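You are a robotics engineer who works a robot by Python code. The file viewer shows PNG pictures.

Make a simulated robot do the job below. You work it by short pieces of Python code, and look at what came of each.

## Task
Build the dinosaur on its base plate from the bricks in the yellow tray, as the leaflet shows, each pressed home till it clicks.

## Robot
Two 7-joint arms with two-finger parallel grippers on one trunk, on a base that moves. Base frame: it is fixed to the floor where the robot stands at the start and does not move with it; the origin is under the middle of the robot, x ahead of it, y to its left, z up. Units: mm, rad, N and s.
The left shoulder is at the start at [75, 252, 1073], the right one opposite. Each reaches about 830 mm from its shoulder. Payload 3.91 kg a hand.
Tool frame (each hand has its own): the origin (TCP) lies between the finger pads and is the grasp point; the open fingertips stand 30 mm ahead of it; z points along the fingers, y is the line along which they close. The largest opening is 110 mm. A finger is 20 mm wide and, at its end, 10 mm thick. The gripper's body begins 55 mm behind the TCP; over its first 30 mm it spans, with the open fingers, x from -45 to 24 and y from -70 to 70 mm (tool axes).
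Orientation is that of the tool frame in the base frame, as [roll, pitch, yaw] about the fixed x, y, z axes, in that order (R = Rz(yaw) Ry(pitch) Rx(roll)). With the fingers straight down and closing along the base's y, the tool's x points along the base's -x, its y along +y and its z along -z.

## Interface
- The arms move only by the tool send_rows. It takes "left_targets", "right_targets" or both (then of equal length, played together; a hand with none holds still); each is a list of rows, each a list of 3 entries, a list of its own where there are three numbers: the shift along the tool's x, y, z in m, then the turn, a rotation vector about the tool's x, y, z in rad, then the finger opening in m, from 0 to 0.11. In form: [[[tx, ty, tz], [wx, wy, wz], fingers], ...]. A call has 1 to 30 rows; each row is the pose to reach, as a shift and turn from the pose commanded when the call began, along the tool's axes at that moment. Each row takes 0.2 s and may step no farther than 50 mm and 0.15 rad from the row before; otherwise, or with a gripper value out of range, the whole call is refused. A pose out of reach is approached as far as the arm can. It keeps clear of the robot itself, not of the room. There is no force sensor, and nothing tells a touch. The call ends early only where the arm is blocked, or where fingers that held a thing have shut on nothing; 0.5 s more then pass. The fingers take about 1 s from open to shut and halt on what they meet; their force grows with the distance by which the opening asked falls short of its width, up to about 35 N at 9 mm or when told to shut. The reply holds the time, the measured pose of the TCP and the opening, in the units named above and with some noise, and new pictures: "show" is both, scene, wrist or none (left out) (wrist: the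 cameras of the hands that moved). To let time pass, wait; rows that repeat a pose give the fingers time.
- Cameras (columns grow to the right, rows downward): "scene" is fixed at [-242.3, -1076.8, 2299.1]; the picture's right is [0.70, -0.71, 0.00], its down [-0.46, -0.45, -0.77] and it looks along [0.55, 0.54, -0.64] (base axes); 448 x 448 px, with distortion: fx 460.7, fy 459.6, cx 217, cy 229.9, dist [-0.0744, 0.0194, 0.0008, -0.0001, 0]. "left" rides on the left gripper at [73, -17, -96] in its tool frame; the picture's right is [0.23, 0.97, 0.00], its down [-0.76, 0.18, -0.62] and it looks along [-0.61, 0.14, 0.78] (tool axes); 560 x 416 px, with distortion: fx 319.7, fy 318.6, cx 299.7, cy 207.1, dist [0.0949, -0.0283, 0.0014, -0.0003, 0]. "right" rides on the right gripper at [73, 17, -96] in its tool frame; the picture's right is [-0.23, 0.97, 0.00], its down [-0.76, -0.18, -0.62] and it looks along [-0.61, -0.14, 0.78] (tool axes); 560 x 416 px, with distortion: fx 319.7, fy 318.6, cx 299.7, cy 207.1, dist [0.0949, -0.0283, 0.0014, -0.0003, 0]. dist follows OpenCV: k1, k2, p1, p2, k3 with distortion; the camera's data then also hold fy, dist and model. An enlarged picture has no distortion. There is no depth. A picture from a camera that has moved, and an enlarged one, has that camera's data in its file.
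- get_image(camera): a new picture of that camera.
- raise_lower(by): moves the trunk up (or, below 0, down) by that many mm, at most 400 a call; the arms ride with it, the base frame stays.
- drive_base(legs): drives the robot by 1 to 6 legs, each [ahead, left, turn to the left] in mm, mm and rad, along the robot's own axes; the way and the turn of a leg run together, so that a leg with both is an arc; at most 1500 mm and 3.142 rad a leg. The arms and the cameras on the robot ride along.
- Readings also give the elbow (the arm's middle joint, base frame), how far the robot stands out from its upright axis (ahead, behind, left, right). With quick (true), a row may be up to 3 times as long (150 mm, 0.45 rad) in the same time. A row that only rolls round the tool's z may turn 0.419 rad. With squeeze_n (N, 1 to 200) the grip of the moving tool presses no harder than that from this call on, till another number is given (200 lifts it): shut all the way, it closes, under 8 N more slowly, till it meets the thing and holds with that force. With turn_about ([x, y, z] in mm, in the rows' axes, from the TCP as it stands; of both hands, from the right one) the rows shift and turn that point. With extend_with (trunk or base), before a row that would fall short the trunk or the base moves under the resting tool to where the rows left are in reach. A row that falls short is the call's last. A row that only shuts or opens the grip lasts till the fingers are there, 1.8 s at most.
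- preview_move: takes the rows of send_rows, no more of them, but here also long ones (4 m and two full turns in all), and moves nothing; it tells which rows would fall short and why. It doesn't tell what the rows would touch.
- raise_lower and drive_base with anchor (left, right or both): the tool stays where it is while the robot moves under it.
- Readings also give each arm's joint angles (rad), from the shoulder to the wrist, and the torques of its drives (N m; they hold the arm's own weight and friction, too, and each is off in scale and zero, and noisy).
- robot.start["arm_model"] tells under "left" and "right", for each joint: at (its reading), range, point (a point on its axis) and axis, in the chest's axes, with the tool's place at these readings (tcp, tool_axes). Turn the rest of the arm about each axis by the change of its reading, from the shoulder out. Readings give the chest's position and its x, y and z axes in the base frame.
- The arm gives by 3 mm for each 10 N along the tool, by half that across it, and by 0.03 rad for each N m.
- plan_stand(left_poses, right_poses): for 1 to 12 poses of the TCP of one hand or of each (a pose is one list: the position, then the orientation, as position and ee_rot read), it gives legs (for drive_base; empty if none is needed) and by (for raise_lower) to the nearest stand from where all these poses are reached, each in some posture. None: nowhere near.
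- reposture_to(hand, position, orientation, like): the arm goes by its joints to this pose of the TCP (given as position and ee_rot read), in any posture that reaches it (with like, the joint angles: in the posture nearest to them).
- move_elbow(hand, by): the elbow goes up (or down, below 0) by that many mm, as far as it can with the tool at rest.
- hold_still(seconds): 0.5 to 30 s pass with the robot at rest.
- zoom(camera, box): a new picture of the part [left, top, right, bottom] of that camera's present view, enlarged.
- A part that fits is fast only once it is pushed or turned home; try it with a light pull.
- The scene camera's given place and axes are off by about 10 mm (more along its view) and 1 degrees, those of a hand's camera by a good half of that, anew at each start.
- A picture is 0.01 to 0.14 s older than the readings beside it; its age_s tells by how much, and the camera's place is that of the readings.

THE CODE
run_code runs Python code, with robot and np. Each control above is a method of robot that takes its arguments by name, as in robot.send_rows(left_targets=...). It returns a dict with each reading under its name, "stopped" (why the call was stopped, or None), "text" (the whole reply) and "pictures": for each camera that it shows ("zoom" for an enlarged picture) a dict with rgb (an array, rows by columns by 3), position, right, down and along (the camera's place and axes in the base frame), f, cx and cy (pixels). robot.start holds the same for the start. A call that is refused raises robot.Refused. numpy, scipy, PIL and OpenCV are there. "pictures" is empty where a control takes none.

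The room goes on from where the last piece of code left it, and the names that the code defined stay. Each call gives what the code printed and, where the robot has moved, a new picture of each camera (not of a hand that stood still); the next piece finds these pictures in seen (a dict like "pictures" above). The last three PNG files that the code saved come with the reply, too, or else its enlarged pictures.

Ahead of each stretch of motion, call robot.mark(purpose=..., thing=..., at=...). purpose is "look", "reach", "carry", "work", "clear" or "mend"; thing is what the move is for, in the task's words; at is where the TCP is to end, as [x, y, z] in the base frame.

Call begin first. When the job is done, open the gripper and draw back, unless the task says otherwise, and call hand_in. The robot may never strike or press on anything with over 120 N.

Request:
begin()

```text
The code runs in /workdir/runs/start0.
clock: 0.0
left_position: [426.0, -68.6, 1050.6]
left_ee_rot: [3.141, 0.001, -3.14]
left_finger_gap: 109.7
left_joint angles: [2.278, -0.014, -1.23, 1.522, -1.422, 1.911, -1.552]
left_joint torques: [15.27, 1.98, 8.39, 0.0, -0.17, -0.15, -0.03]
left_elbow: [402.8, 218.6, 1135.0]
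right_position: [374.4, -458.3, 982.1]
right_ee_rot: [-3.141, 0.0, -3.14]
right_finger_gap: 110.2
right_joint angles: [0.728, 1.642, 0.096, 2.08, 1.768, -1.773, 0.527]
right_joint torques: [8.6, 13.71, 6.73, -1.67, 0.04, -0.02, 0.15]
right_elbow: [97.3, -585.1, 1105.3]
trunk travel left (down, up): [-337.0, 178.0]
robot x, y, heading: [1.3, 1.3, 0.001]
stands out: [485.0, 309.0, 314.0, 652.0]
chest position: [58.0, 0.1, 1084.5]
chest axes: [[0.8519, 0.0, -0.5237], [0.0, 1.0, 0.0], [0.5237, 0.0, 0.8519]]
at 0 s; pictures: scene, right, left
```

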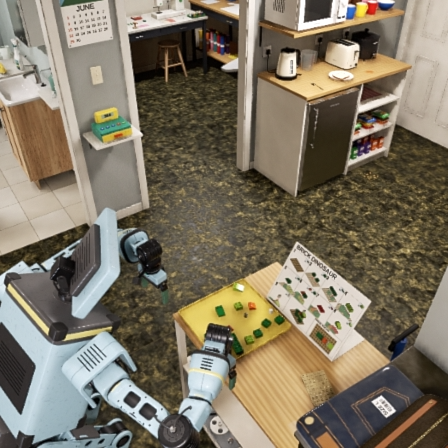

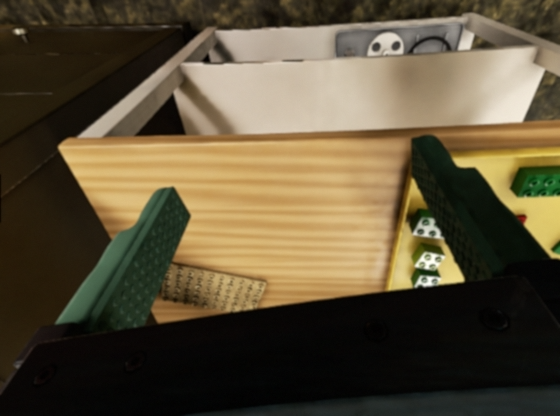

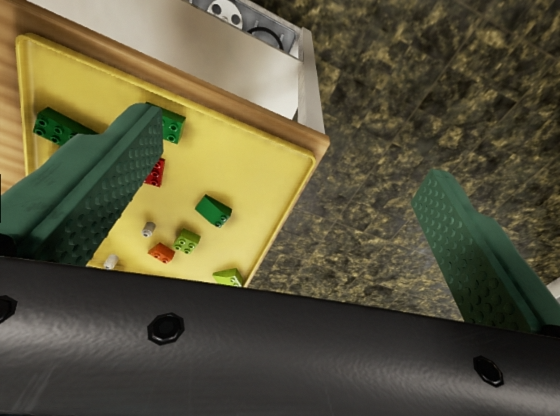

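```python
from PIL import Image
print(robot.start.keys())
print(robot.start['text'])
print(robot.start['arm_model'])
def sv(p,name):
    Image.fromarray(p['rgb'] if isinstance(p,dict) else p).save(name)
r=robot.zoom(camera='scene',box=[262,236,382,366]); sv(r['pictures']['zoom'],'a.png'); print(r['text']); print({k:v for k,v in r['pictures']['zoom'].items() if k!='rgb'}, r['pictures']['zoom']['rgb'].shape)
r=robot.zoom(camera='scene',box=[170,260,300,390]); sv(r['pictures']['zoom'],'b.png')
r=robot.zoom(camera='scene',box=[280,350,355,425]); sv(r['pictures']['zoom'],'c.png')
```

```text
dict_keys(['stopped', 'text', 'clock', 'left_position', 'left_ee_rot', 'left_finger_gap', 'left_joint angles', 'left_joint torques', 'left_elbow', 'right_position', 'right_ee_rot', 'right_finger_gap', 'right_joint angles', 'right_joint torques', 'right_elbow', 'trunk travel left (down, up)', 'robot x, y, heading', 'stands out', 'chest position', 'chest axes', 'pictures', 'arm_model'])
clock: 0.0
left_position: [426.0, -68.6, 1050.6]
left_ee_rot: [3.141, 0.001, -3.14]
left_finger_gap: 109.7
left_joint angles: [2.278, -0.014, -1.23, 1.522, -1.422, 1.911, -1.552]
left_joint torques: [15.27, 1.98, 8.39, 0.0, -0.17, -0.15, -0.03]
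left_elbow: [402.8, 218.6, 1135.0]
right_position: [374.4, -458.3, 982.1]
right_ee_rot: [-3.141, 0.0, -3.14]
right_finger_gap: 110.2
right_joint angles: [0.728, 1.642, 0.096, 2.08, 1.768, -1.773, 0.527]
right_joint torques: [8.6, 13.71, 6.73, -1.67, 0.04, -0.02, 0.15]
right_elbow: [97.3, -585.1, 1105.3]
trunk travel left (down, up): [-337.0, 178.0]
robot x, y, heading: [1.3, 1.3, 0.001]
stands out: [485.0, 309.0, 314.0, 652.0]
chest position: [58.0, 0.1, 1084.5]
chest axes: [[0.8519, 0.0, -0.5237], [0.0, 1.0, 0.0], [0.5237, 0.0, 0.8519]]
{'left': {'at': [2.278, -0.01344, -1.23081, 1.5221, -1.42209, 1.91166, -1.55195], 'range': [[-1.15192, 2.96706], [-0.40143, 2.56563], [-2.56563, 2.56563], [0.03491, 2.51327], [-2.86234, 2.86234], [-2.00713, 2.00713], [-3.00197, 3.00197]], 'point': [[20.0, 182.0, 0.0], [20.0, 252.0, 0.0], [95.9, 250.7, 64.9], [266.2, 219.3, 223.6], [270.7, 127.6, 269.9], [231.2, -69.2, 327.7], [260.0, -69.2, 280.8]], 'axis': [[0.0, -1.0, 0.0], [-0.6498, 0.0, 0.7601], [-0.7601, 0.0134, -0.6497], [0.6092, -0.3335, -0.7195], [0.189, 0.9422, -0.2766], [0.8519, -0.0173, 0.5234], [-0.5235, 0.0004, 0.852]], 'slides': [False, False, False, False, False, False, False], 'tcp': [330.7, -69.3, 165.8], 'tool_axes': [[-0.852, -0.0015, -0.5235], [-0.0011, 1.0, -0.0011], [0.5235, -0.0004, -0.852]]}, 'right': {'at': [0.72833, 1.64166, 0.09564, 2.07991, 1.76802, -1.77308, 0.52674], 'range': [[-1.15192, 2.96706], [-0.40143, 2.56563], [-2.56563, 2.56563], [0.03491, 2.51327], [-2.86234, 2.86234], [-2.00713, 2.00713], [-3.00197, 3.00197]], 'point': [[20.0, -182.0, 0.0], [20.0, -252.0, 0.0], [15.3, -351.6, 5.3], [24.7, -583.8, 39.6], [94.0, -561.4, 112.2], [222.7, -458.6, 240.6], [251.5, -458.6, 193.8]], 'axis': [[0.0, -1.0, 0.0], [-0.7462, 0.0, -0.6657], [-0.0471, -0.9975, 0.0528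], [-0.7323, 0.0705, 0.6774], [0.6162, 0.4921, 0.615], [0.4278, -0.8647, 0.2632], [0.524, 0.0, -0.8517]], 'slides': [False, False, False, False, False, False, False], 'tcp': [322.2, -458.6, 78.8], 'tool_axes': [[-0.8517, 0.0004, -0.524], [0.0004, 1.0, 0.0002], [0.524, 0.0, -0.8517]]}}
3.38 times; it has an f, cx and cy of its own
{'position': array([ -242.3, -1076.8,  2299.1]), 'right': array([ 0.7018, -0.7124,  0.    ]), 'down': array([-0.4571, -0.4503, -0.767 ]), 'along': array([ 0.5464,  0.5383, -0.6416]), 'f': 1559.1, 'cx': -135.9, 'cy': -20.7, 'age_s': 0.106} (448, 448, 3)
at 0 s; pictures: a.png, b.png, c.png
```

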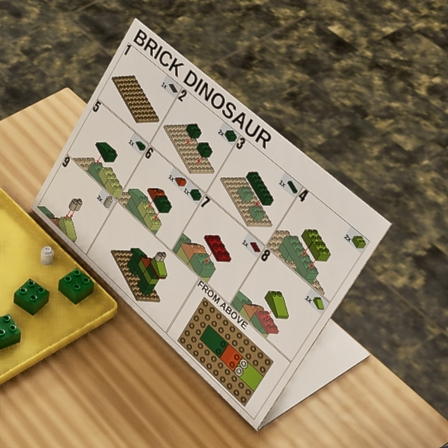

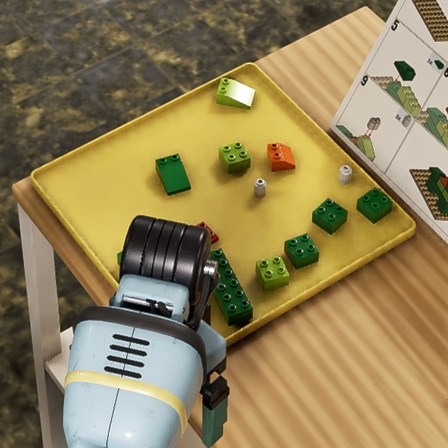

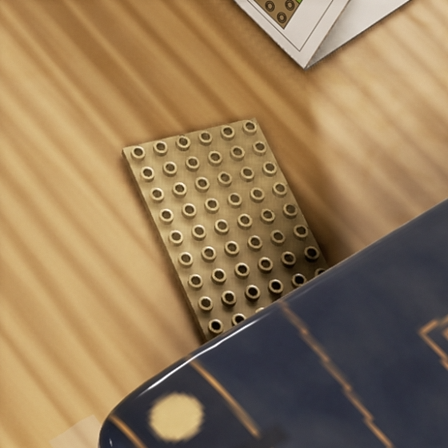

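```python
def Z(cam,box):
    return robot.zoom(camera=cam,box=list(box))['pictures']['zoom']
def up(a,k=2):
    a=a['rgb'] if isinstance(a,dict) else a
    return np.array(Image.fromarray(a).resize((int(a.shape[1]*k),int(a.shape[0]*k)),Image.LANCZOS))
sv(up(Z('scene',[283,250,333,300])),'a.png')
sv(up(Z('scene',[313,275,368,330])),'b.png')
sv(up(Z('scene',[266,268,321,323])),'c.png')
```

```text
at 0 s; pictures: a.png, b.png, c.png
```

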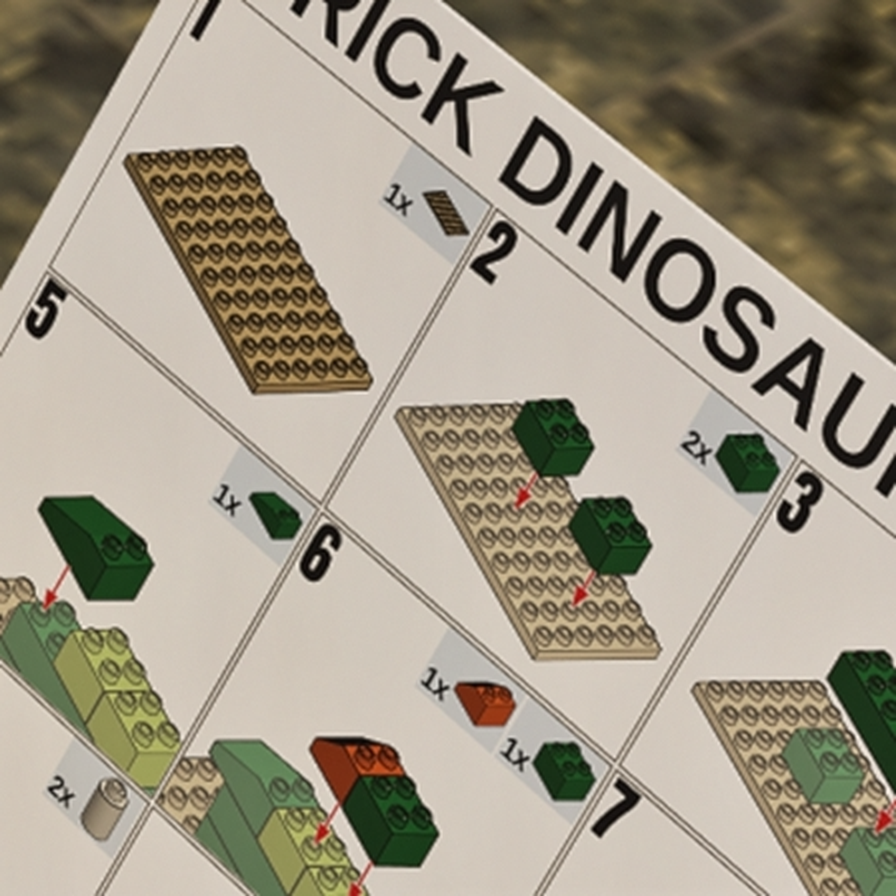

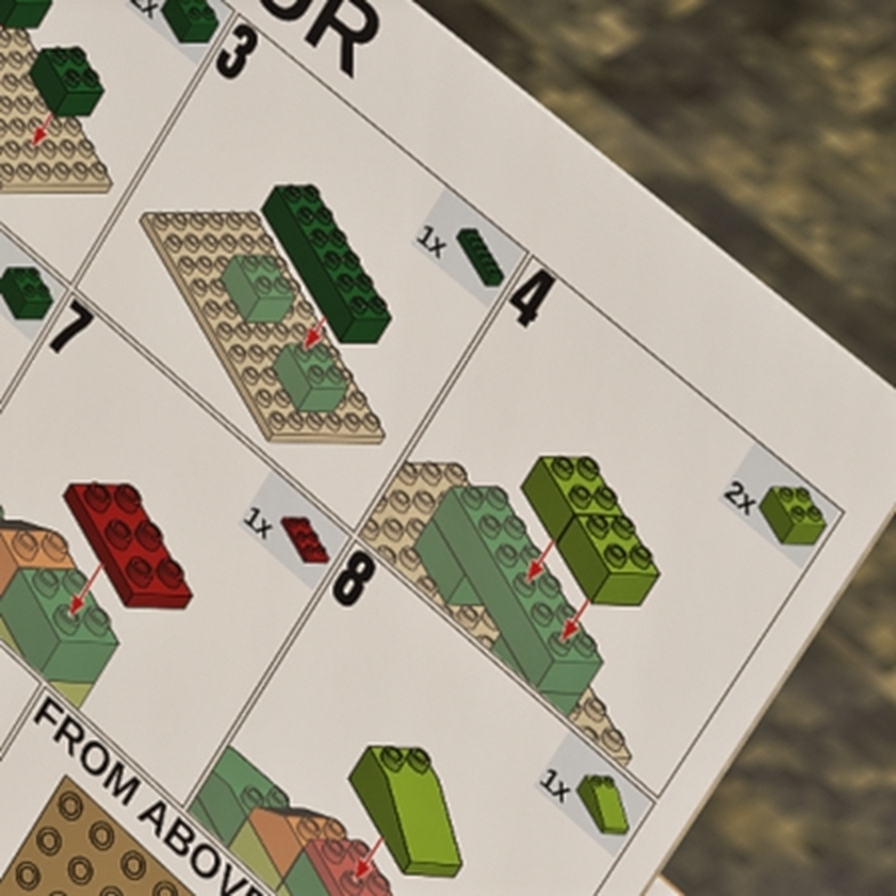

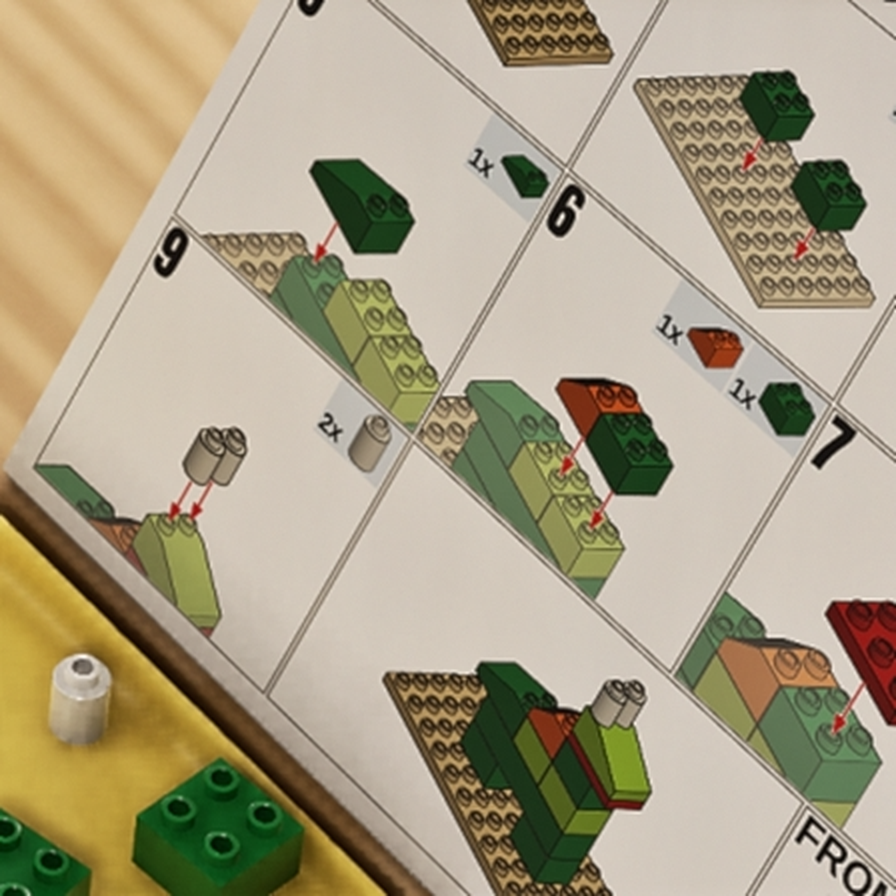

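```python
import cv2
f0,cx0,cy0=1559.1,-135.9,-20.7
cor=np.array([[136,18],[391,224],[258,430],[33,207]],float)
nrm=(cor-[cx0,cy0])/f0
W,H=2000,1500
Hm=cv2.getPerspectiveTransform(np.float32([[0,0],[W,0],[W,H],[0,H]]),np.float32(nrm))
acc=np.zeros((H,W,3));wt=np.zeros((H,W))
for x in range(258,375,30):
  for y in range(232,365,30):
    p=Z('scene',[x,y,x+50,y+50])
    K=np.array([[p['f'],0,p['cx']],[0,p['f'],p['cy']],[0,0,1]])
    M=K@Hm
    im=cv2.warpPerspective(p['rgb'].astype(np.float32),M,(W,H),flags=cv2.INTER_CUBIC|cv2.WARP_INVERSE_MAP)
    h,w=p['rgb'].shape[:2]
    m=np.outer(np.hanning(h),np.hanning(w)).astype(np.float32)
    m=cv2.warpPerspective(m,M,(W,H),flags=cv2.INTER_LINEAR|cv2.WARP_INVERSE_MAP)
    acc+=im*m[...,None];wt+=m
leaf=np.clip(acc/np.maximum(wt,1e-6)[...,None],0,255).astype(np.uint8)
sv(leaf,'leaf.png')
sv(leaf[130:620,450:1550],'b.png')
sv(leaf[1000:1500,450:2000],'c.png')
```

```text
at 0 s; pictures: leaf.png, b.png, c.png
```

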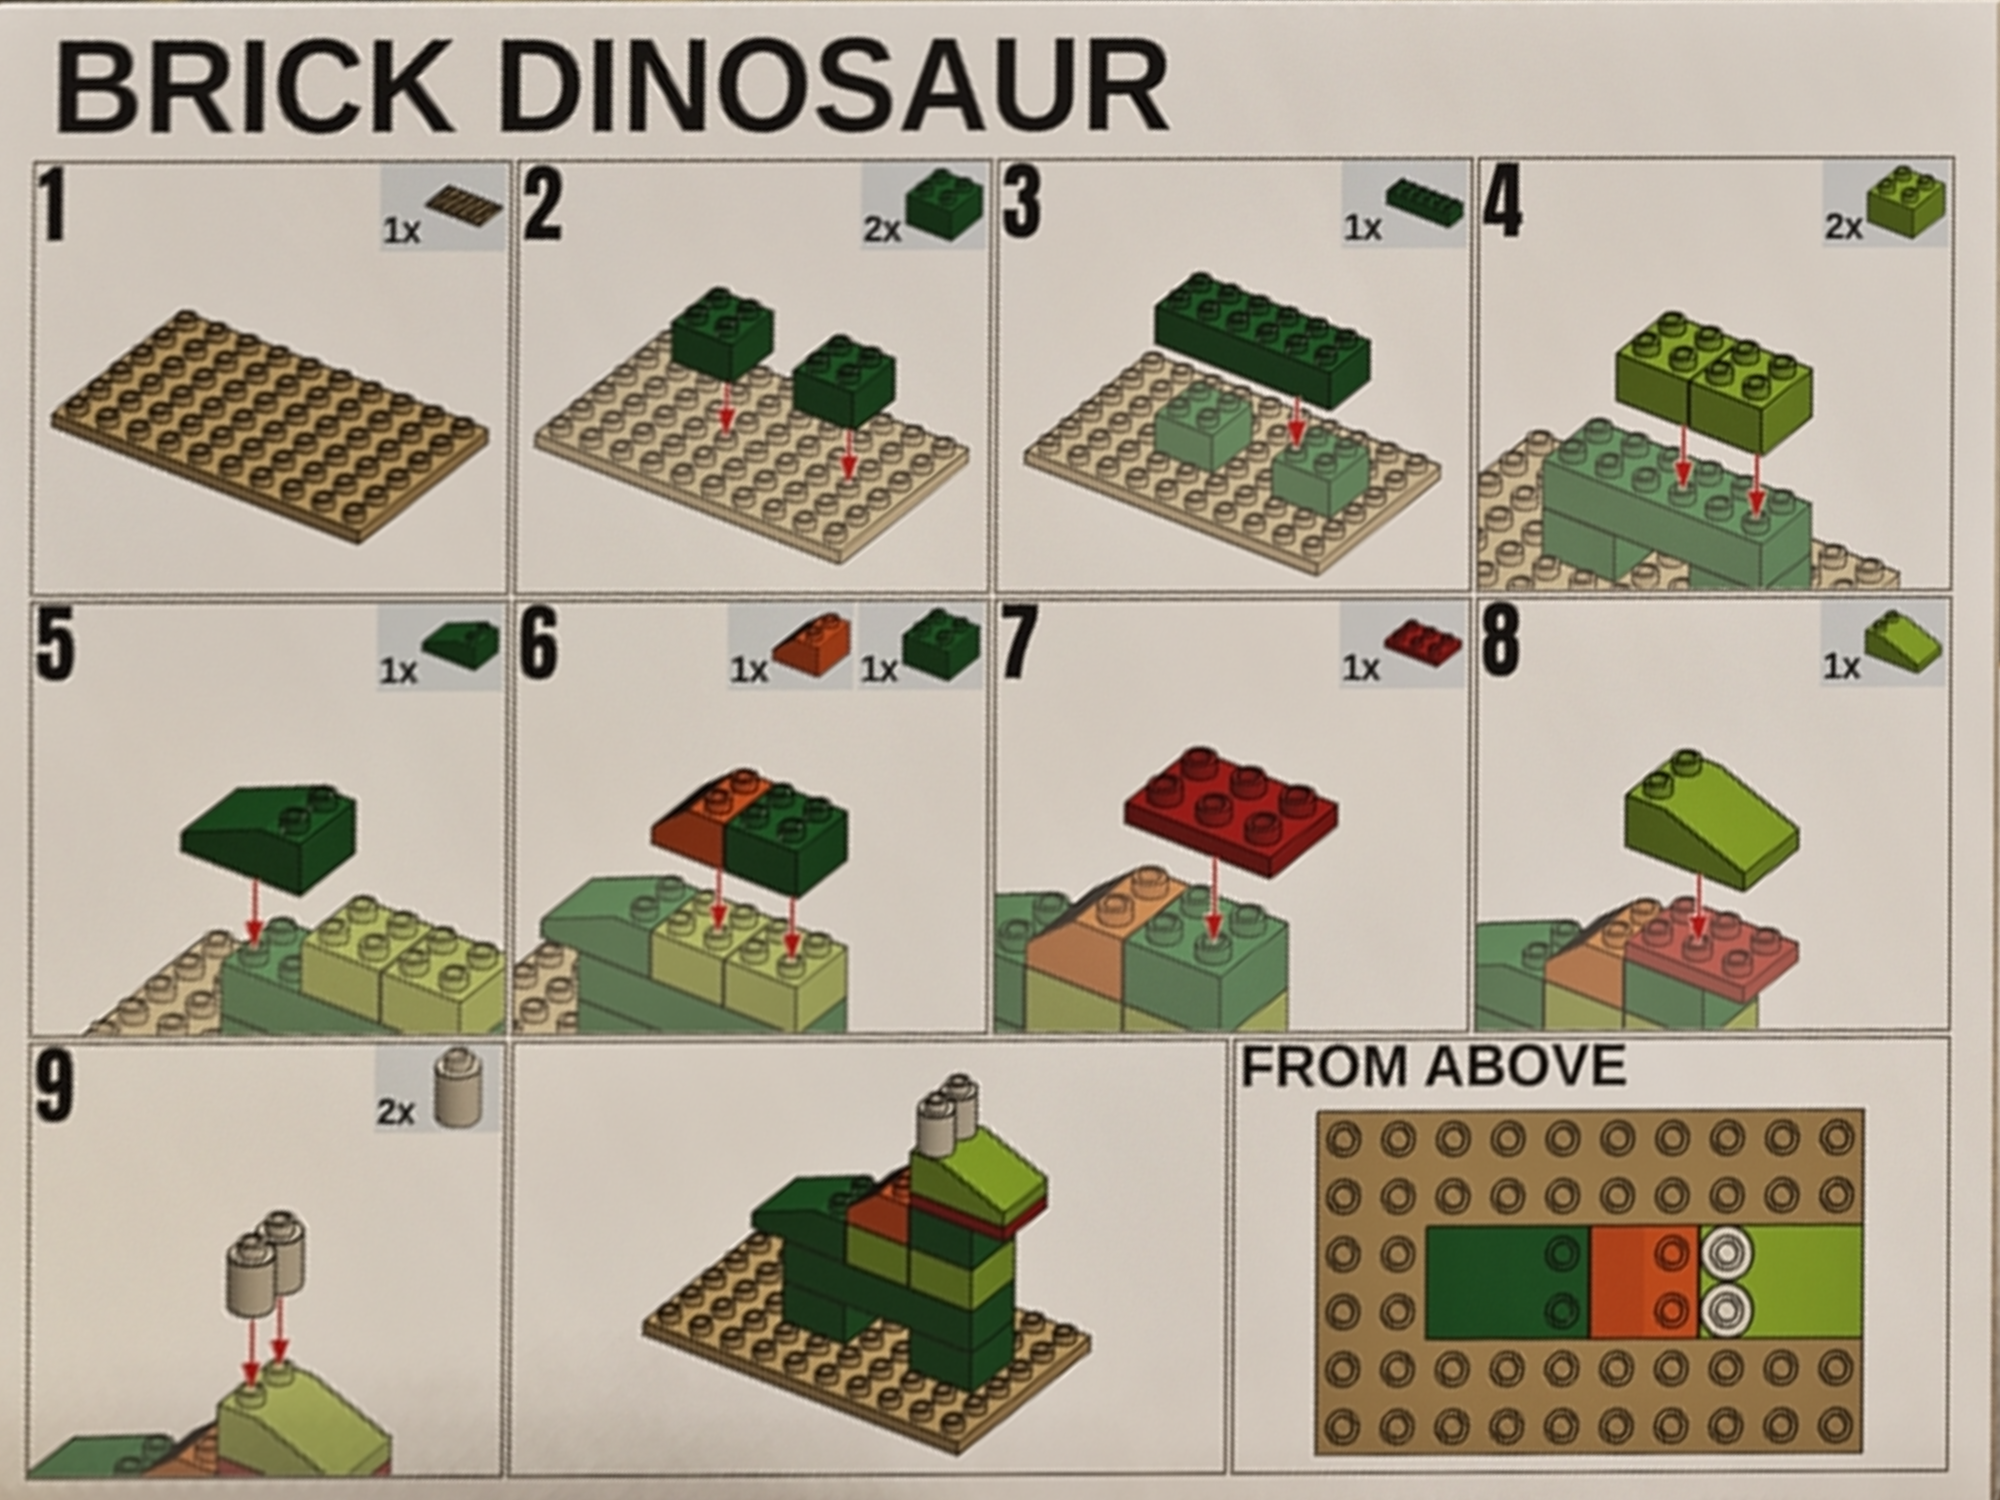

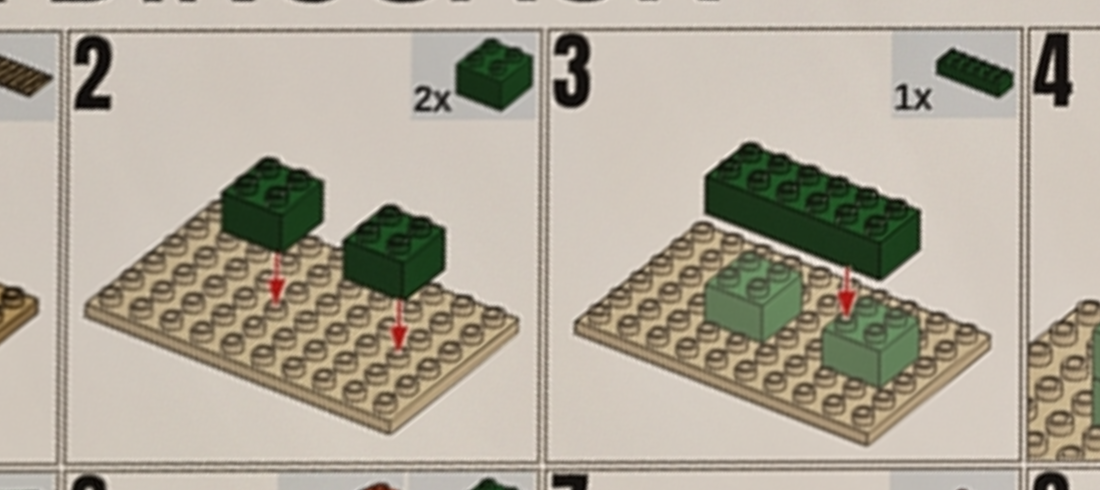

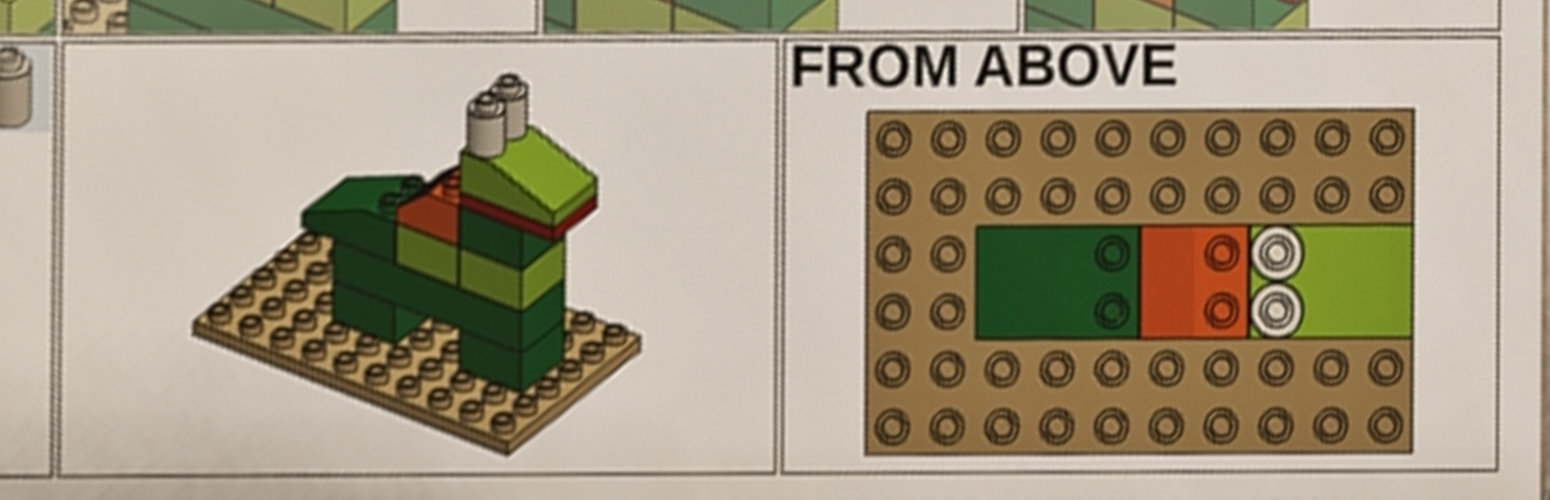

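```python
for c in ['scene','left','right']:
    p=robot.start['pictures'][c]
    print(c,{k:v for k,v in p.items() if k!='rgb'})
sv(up(Z('scene',[224,224,448,448])),'a.png')
pl=Z('left',[0,0,330,300]);pr=Z('right',[0,0,560,416])
print({k:v for k,v in pl.items() if k!='rgb'},pl['rgb'].shape)
print({k:v for k,v in pr.items() if k!='rgb'},pr['rgb'].shape)
sv(up(pl),'b.png');sv(up(pr),'c.png')
```

```text
scene {'position': array([ -242.3, -1076.8,  2299.1]), 'right': array([ 0.7018, -0.7124,  0.    ]), 'down': array([-0.4571, -0.4503, -0.767 ]), 'along': array([ 0.5464,  0.5383, -0.6416]), 'f': 460.7, 'cx': 217.0, 'cy': 229.9, 'fy': 459.6, 'dist': array([-0.0744,  0.0194,  0.0008, -0.0001,  0.    ]), 'model': 'radial', 'age_s': 0.106}
left {'position': array([ 354.1,  -86.3, 1147.6]), 'right': array([-2.275e-01,  9.738e-01, -8.000e-04]), 'down': array([0.7606, 0.1782, 0.6242]), 'along': array([ 0.608 ,  0.1414, -0.7813]), 'f': 319.7, 'cx': 299.7, 'cy': 207.1, 'fy': 318.6, 'dist': array([ 0.0949, -0.0283,  0.0014, -0.0003,  0.    ]), 'model': 'radial', 'age_s': 0.043}
right {'position': array([ 300.5, -440.1, 1076.6]), 'right': array([2.273e-01, 9.739e-01, 7.000e-04]), 'down': array([ 0.7607, -0.178 ,  0.6241]), 'along': array([ 0.6079, -0.1414, -0.7814]), 'f': 319.7, 'cx': 299.7, 'cy': 207.1, 'fy': 318.6, 'dist': array([ 0.0949, -0.0283,  0.0014, -0.0003,  0.    ]), 'model': 'radial', 'age_s': 0.04}
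{'position': array([ 354.1,  -86.3, 1147.6]), 'right': array([-2.275e-01,  9.738e-01, -8.000e-04]), 'down': array([0.7606, 0.1782, 0.6242]), 'along': array([ 0.608 ,  0.1414, -0.7813]), 'f': 450.0, 'cx': 398.6, 'cy': 283.6, 'age_s': 0.043} (414, 560, 3)
{'position': array([ 300.5, -440.1, 1076.6]), 'right': array([2.273e-01, 9.739e-01, 7.000e-04]), 'down': array([ 0.7607, -0.178 ,  0.6241]), 'along': array([ 0.6079, -0.1414, -0.7814]), 'f': 327.4, 'cx': 290.0, 'cy': 206.3, 'age_s': 0.04} (414, 560, 3)
at 0 s; pictures: a.png, b.png, c.png
```

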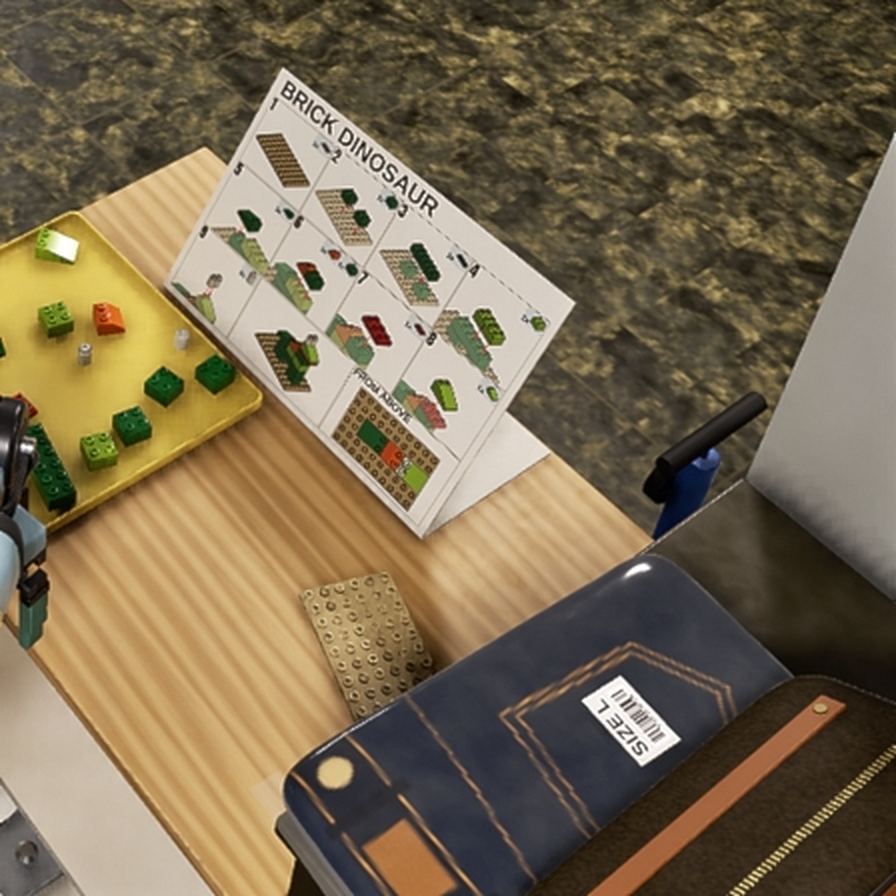

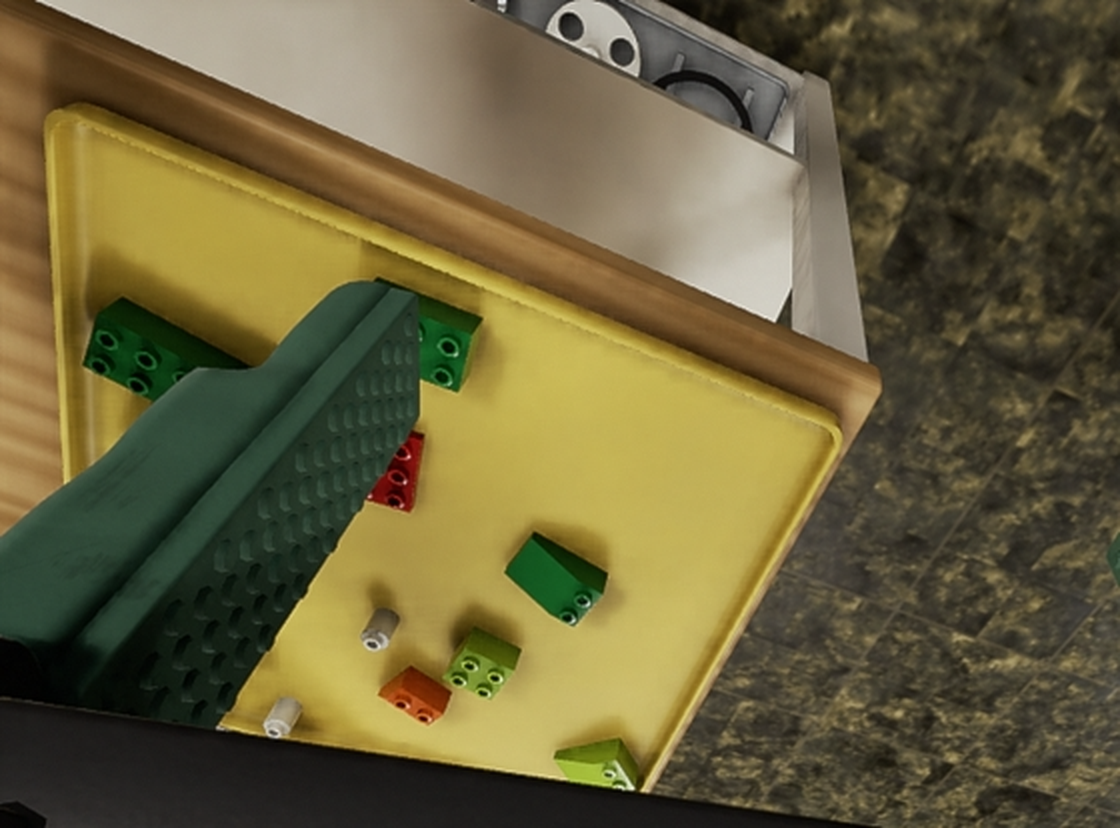

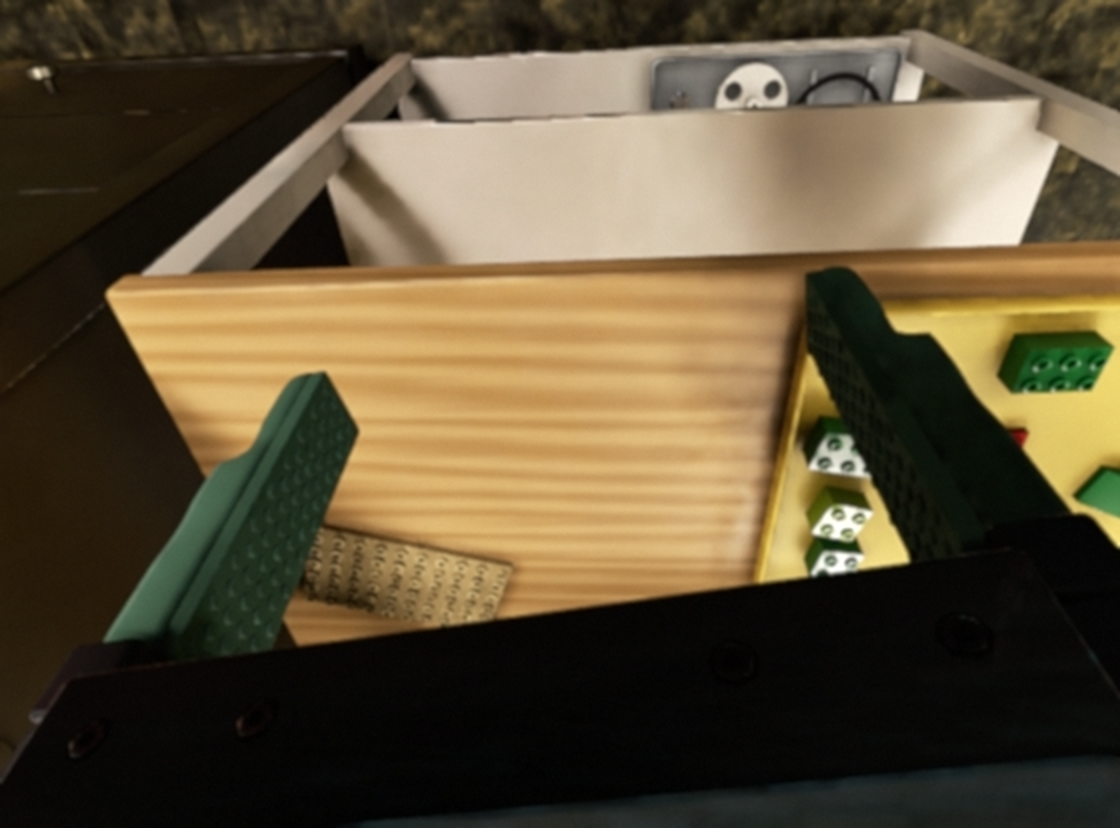

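```python
from scipy.spatial.transform import Rotation as Rot
from scipy.optimize import least_squares
np.set_printoptions(precision=2,suppress=True,linewidth=150)
def axes(p): return np.array([p['right'],p['down'],p['along']]).T
def ray(p,uv):
    uv=np.asarray(uv,float)
    if p.get('dist') is not None:
        K=np.array([[p['f'],0,p['cx']],[0,p['fy'],p['cy']],[0,0,1]])
        n=cv2.undistortPoints(uv.reshape(1,1,2),K,np.array(p['dist'])).ravel()
    else: n=(uv-[p['cx'],p['cy']])/p['f']
    d=axes(p)@np.r_[n,1]; return np.array(p['position'],float),d/np.linalg.norm(d)
def onz(p,uv,z):
    o,d=ray(p,uv); return o+d*(z-o[2])/d[2]
def proj(p,X):
    X=np.atleast_2d(X); c=(X-p['position'])@axes(p); n=c[:,:2]/c[:,2:]
    if p.get('dist') is not None:
        k1,k2,p1,p2,k3=p['dist'];x,y=n.T;r2=x*x+y*y;s=1+k1*r2+k2*r2**2
        n=np.c_[x*s+2*p1*x*y+p2*(r2+2*x*x),y*s+p1*(r2+2*y*y)+2*p2*x*y]
        return n*[p['f'],p['fy']]+[p['cx'],p['cy']]
    return n*p['f']+[p['cx'],p['cy']]
def tri(obs):
    A=np.zeros((3,3));b=np.zeros(3);rs=[ray(p,uv) for p,uv in obs]
    for o,d in rs:
        M=np.eye(3)-np.outer(d,d);A+=M;b+=M@o
    X=np.linalg.solve(A,b)
    return X,[round(float(np.linalg.norm(np.cross(X-o,d))),1) for o,d in rs]
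ps=Z('scene',[170,260,300,390]); ps2=Z('scene',[224,224,448,448]); ps3=Z('scene',[280,350,355,425])
h=lambda u,v:((u-0.5)/2,(v-0.5)/2)
print('table corner',tri([(ps,(12,185)),(pl,h(880,392))]))
print('white1',tri([(ps,(260,181)),(pl,h(373,644))]))
print('white2',tri([(ps,(346,168)),(pl,h(275,732))]))
print('gslope stud',tri([(ps,(162,160)),(pl,h(583,601))]))
print('2x3 stud',tri([(pr,h(1100,361)),(pl,h(449,346))]))
print('plate corner',tri([(ps3,(124,148)),(pr,h(513,566))]))
print('2x6 stud',tri([(pl,h(106,340)),(pr,h(833,443))]))
```

```text
table corner (array([585.93,  18.28, 664.16]), [2.7, 2.7])
white1 (array([ 774.12, -253.4 ,  747.01]), [6.6, 6.6])
white2 (array([ 865.31, -318.98,  751.28]), [7.3, 7.3])
gslope stud (array([ 718.07, -133.69,  737.41]), [7.5, 7.5])
2x3 stud (array([ 564.97, -201.43,  768.67]), [4.2, 4.2])
plate corner (array([ 709.4 , -600.39,  723.8 ]), [10.7, 10.7])
2x6 stud (array([ 592.71, -348.59,  772.32]), [2.3, 2.3])
at 0 s; pictures: 031_zoom.png, 032_zoom.png, 033_zoom.png
```

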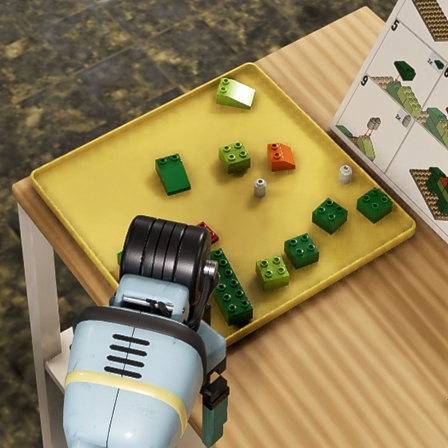

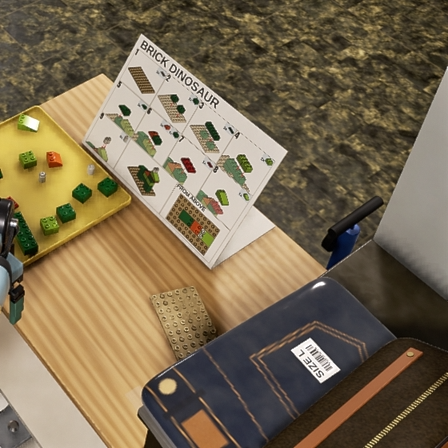

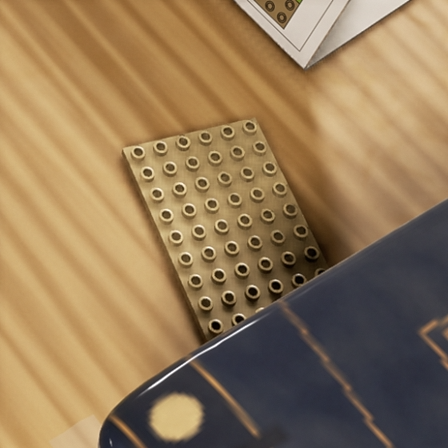

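```python
for i in range(3):
    r=robot.get_image(camera='right'); p=r['pictures']['right']; print(list(r.keys()),p['position'],p['along']*1000,p['rgb'][200,280])
print(r['text'])
print('table corners L',onz(pl,h(880,392),745),'R',onz(pr,h(107,294),745), 'right edge',onz(pr,h(298,644),745),'front',onz(pr,h(1100,262),745))
print('tray',onz(pl,h(55,112),760),onz(pl,h(842,425),760),onz(pl,h(650,785),760))
for n,uv in dict(lslope=(612,775),gslope=(575,610),lime=(483,678),orange=(415,710),w1=(373,644),w2=(275,732),red=(398,478),g26=(106,340)).items(): print(n,onz(pl,h(*uv),770))
print('plate',onz(pr,h(513,566),751),onz(pr,h(325,527),751))
print('cabinet floor',onz(pr,h(355,47),0),onz(pr,h(0,62),0))
sv(up(Z('scene',[100,215,200,315])),'a.png')
sv(up(Z('scene',[180,348,330,448])),'b.png')
sv(up(Z('right',[0,0,200,220])),'c.png')
```

```text
['stopped', 'text', 'taken', 'pictures'] [ 300.5 -440.1 1076.6] [ 607.9 -141.4 -781.4] [197 152  87]
['stopped', 'text', 'taken', 'pictures'] [ 300.5 -440.1 1076.6] [ 607.9 -141.4 -781.4] [194 150  86]
['stopped', 'text', 'taken', 'pictures'] [ 300.5 -440.1 1076.6] [ 607.9 -141.4 -781.4] [181 140  80]
taken
table corners L [549.65   0.91 745.  ] R [ 413.51 -741.28  745.  ] right edge [ 759.9  -808.73  745.  ] front [ 520.18 -199.04  745.  ]
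tray [ 499.22 -352.23  760.  ] [563.77 -15.38 760.  ] [863.75 -71.17 760.  ]
lslope [845.91 -97.25 770.  ]
gslope [ 705.72 -132.1   770.  ]
lime [ 772.56 -181.31  770.  ]
orange [ 810.69 -221.62  770.  ]
w1 [ 758.58 -243.47  770.  ]
w2 [ 851.79 -308.05  770.  ]
red [ 637.69 -224.61  770.  ]
g26 [ 591.62 -348.64  770.  ]
plate [ 690.81 -585.22  751.  ] [ 615.66 -707.3   751.  ]
cabinet floor [ 399.83 -799.36    0.  ] [  299.06 -1316.83     0.  ]
at 0 s; pictures: a.png, b.png, c.png
```

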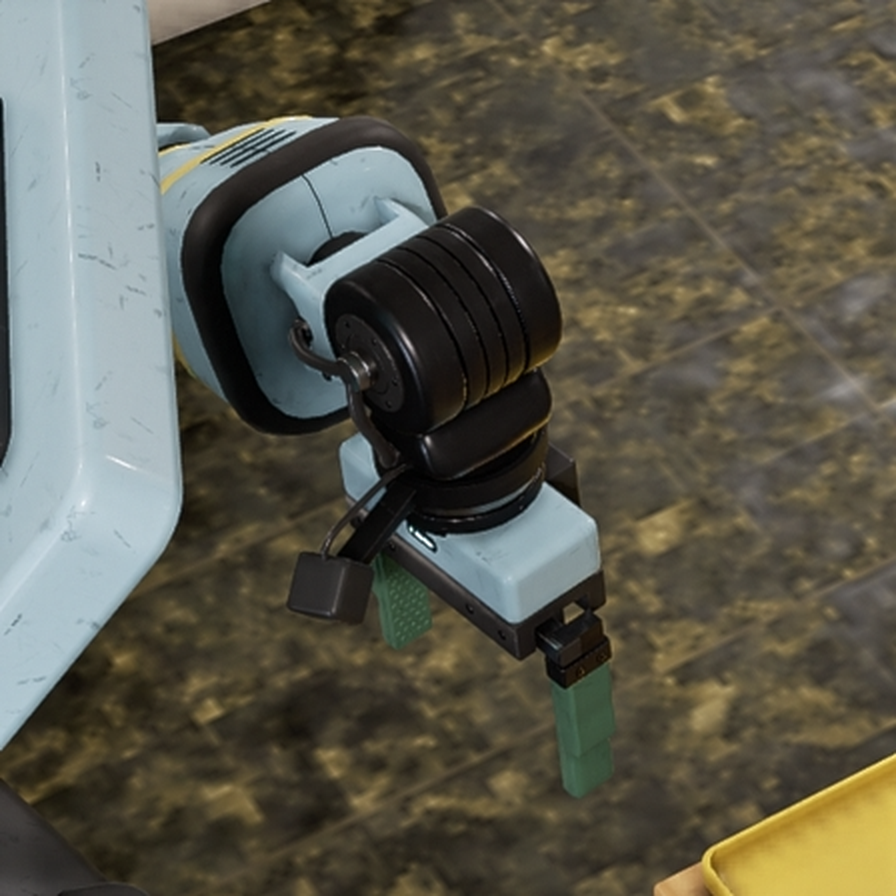

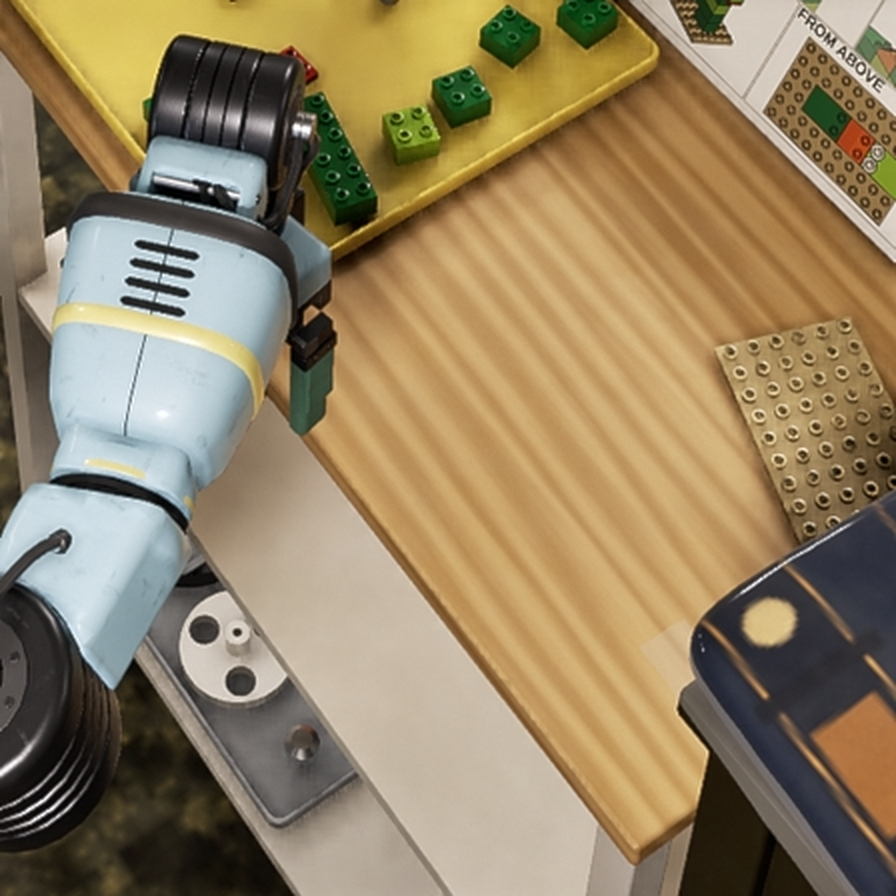

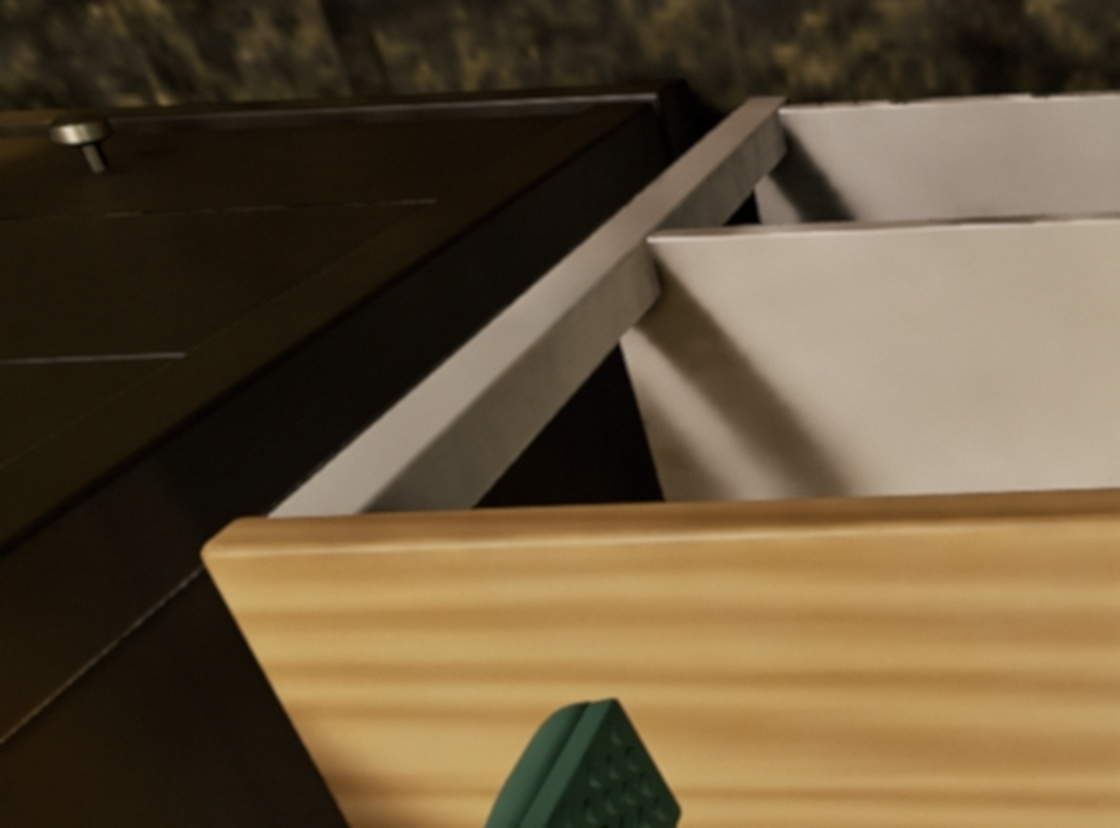

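```python
sA=Z('scene',[212,276,292,356]); sv(up(sA,2.5),'a.png')
lA=Z('left',[90,180,250,300]); sv(up(lA),'b.png')
rA=Z('right',[380,140,560,300]); sv(up(rA),'c.png')
sH=Z('scene',[100,215,200,315]); sB=Z('scene',[180,348,330,448])
```

```text
at 0 s; pictures: a.png, b.png, c.png
```

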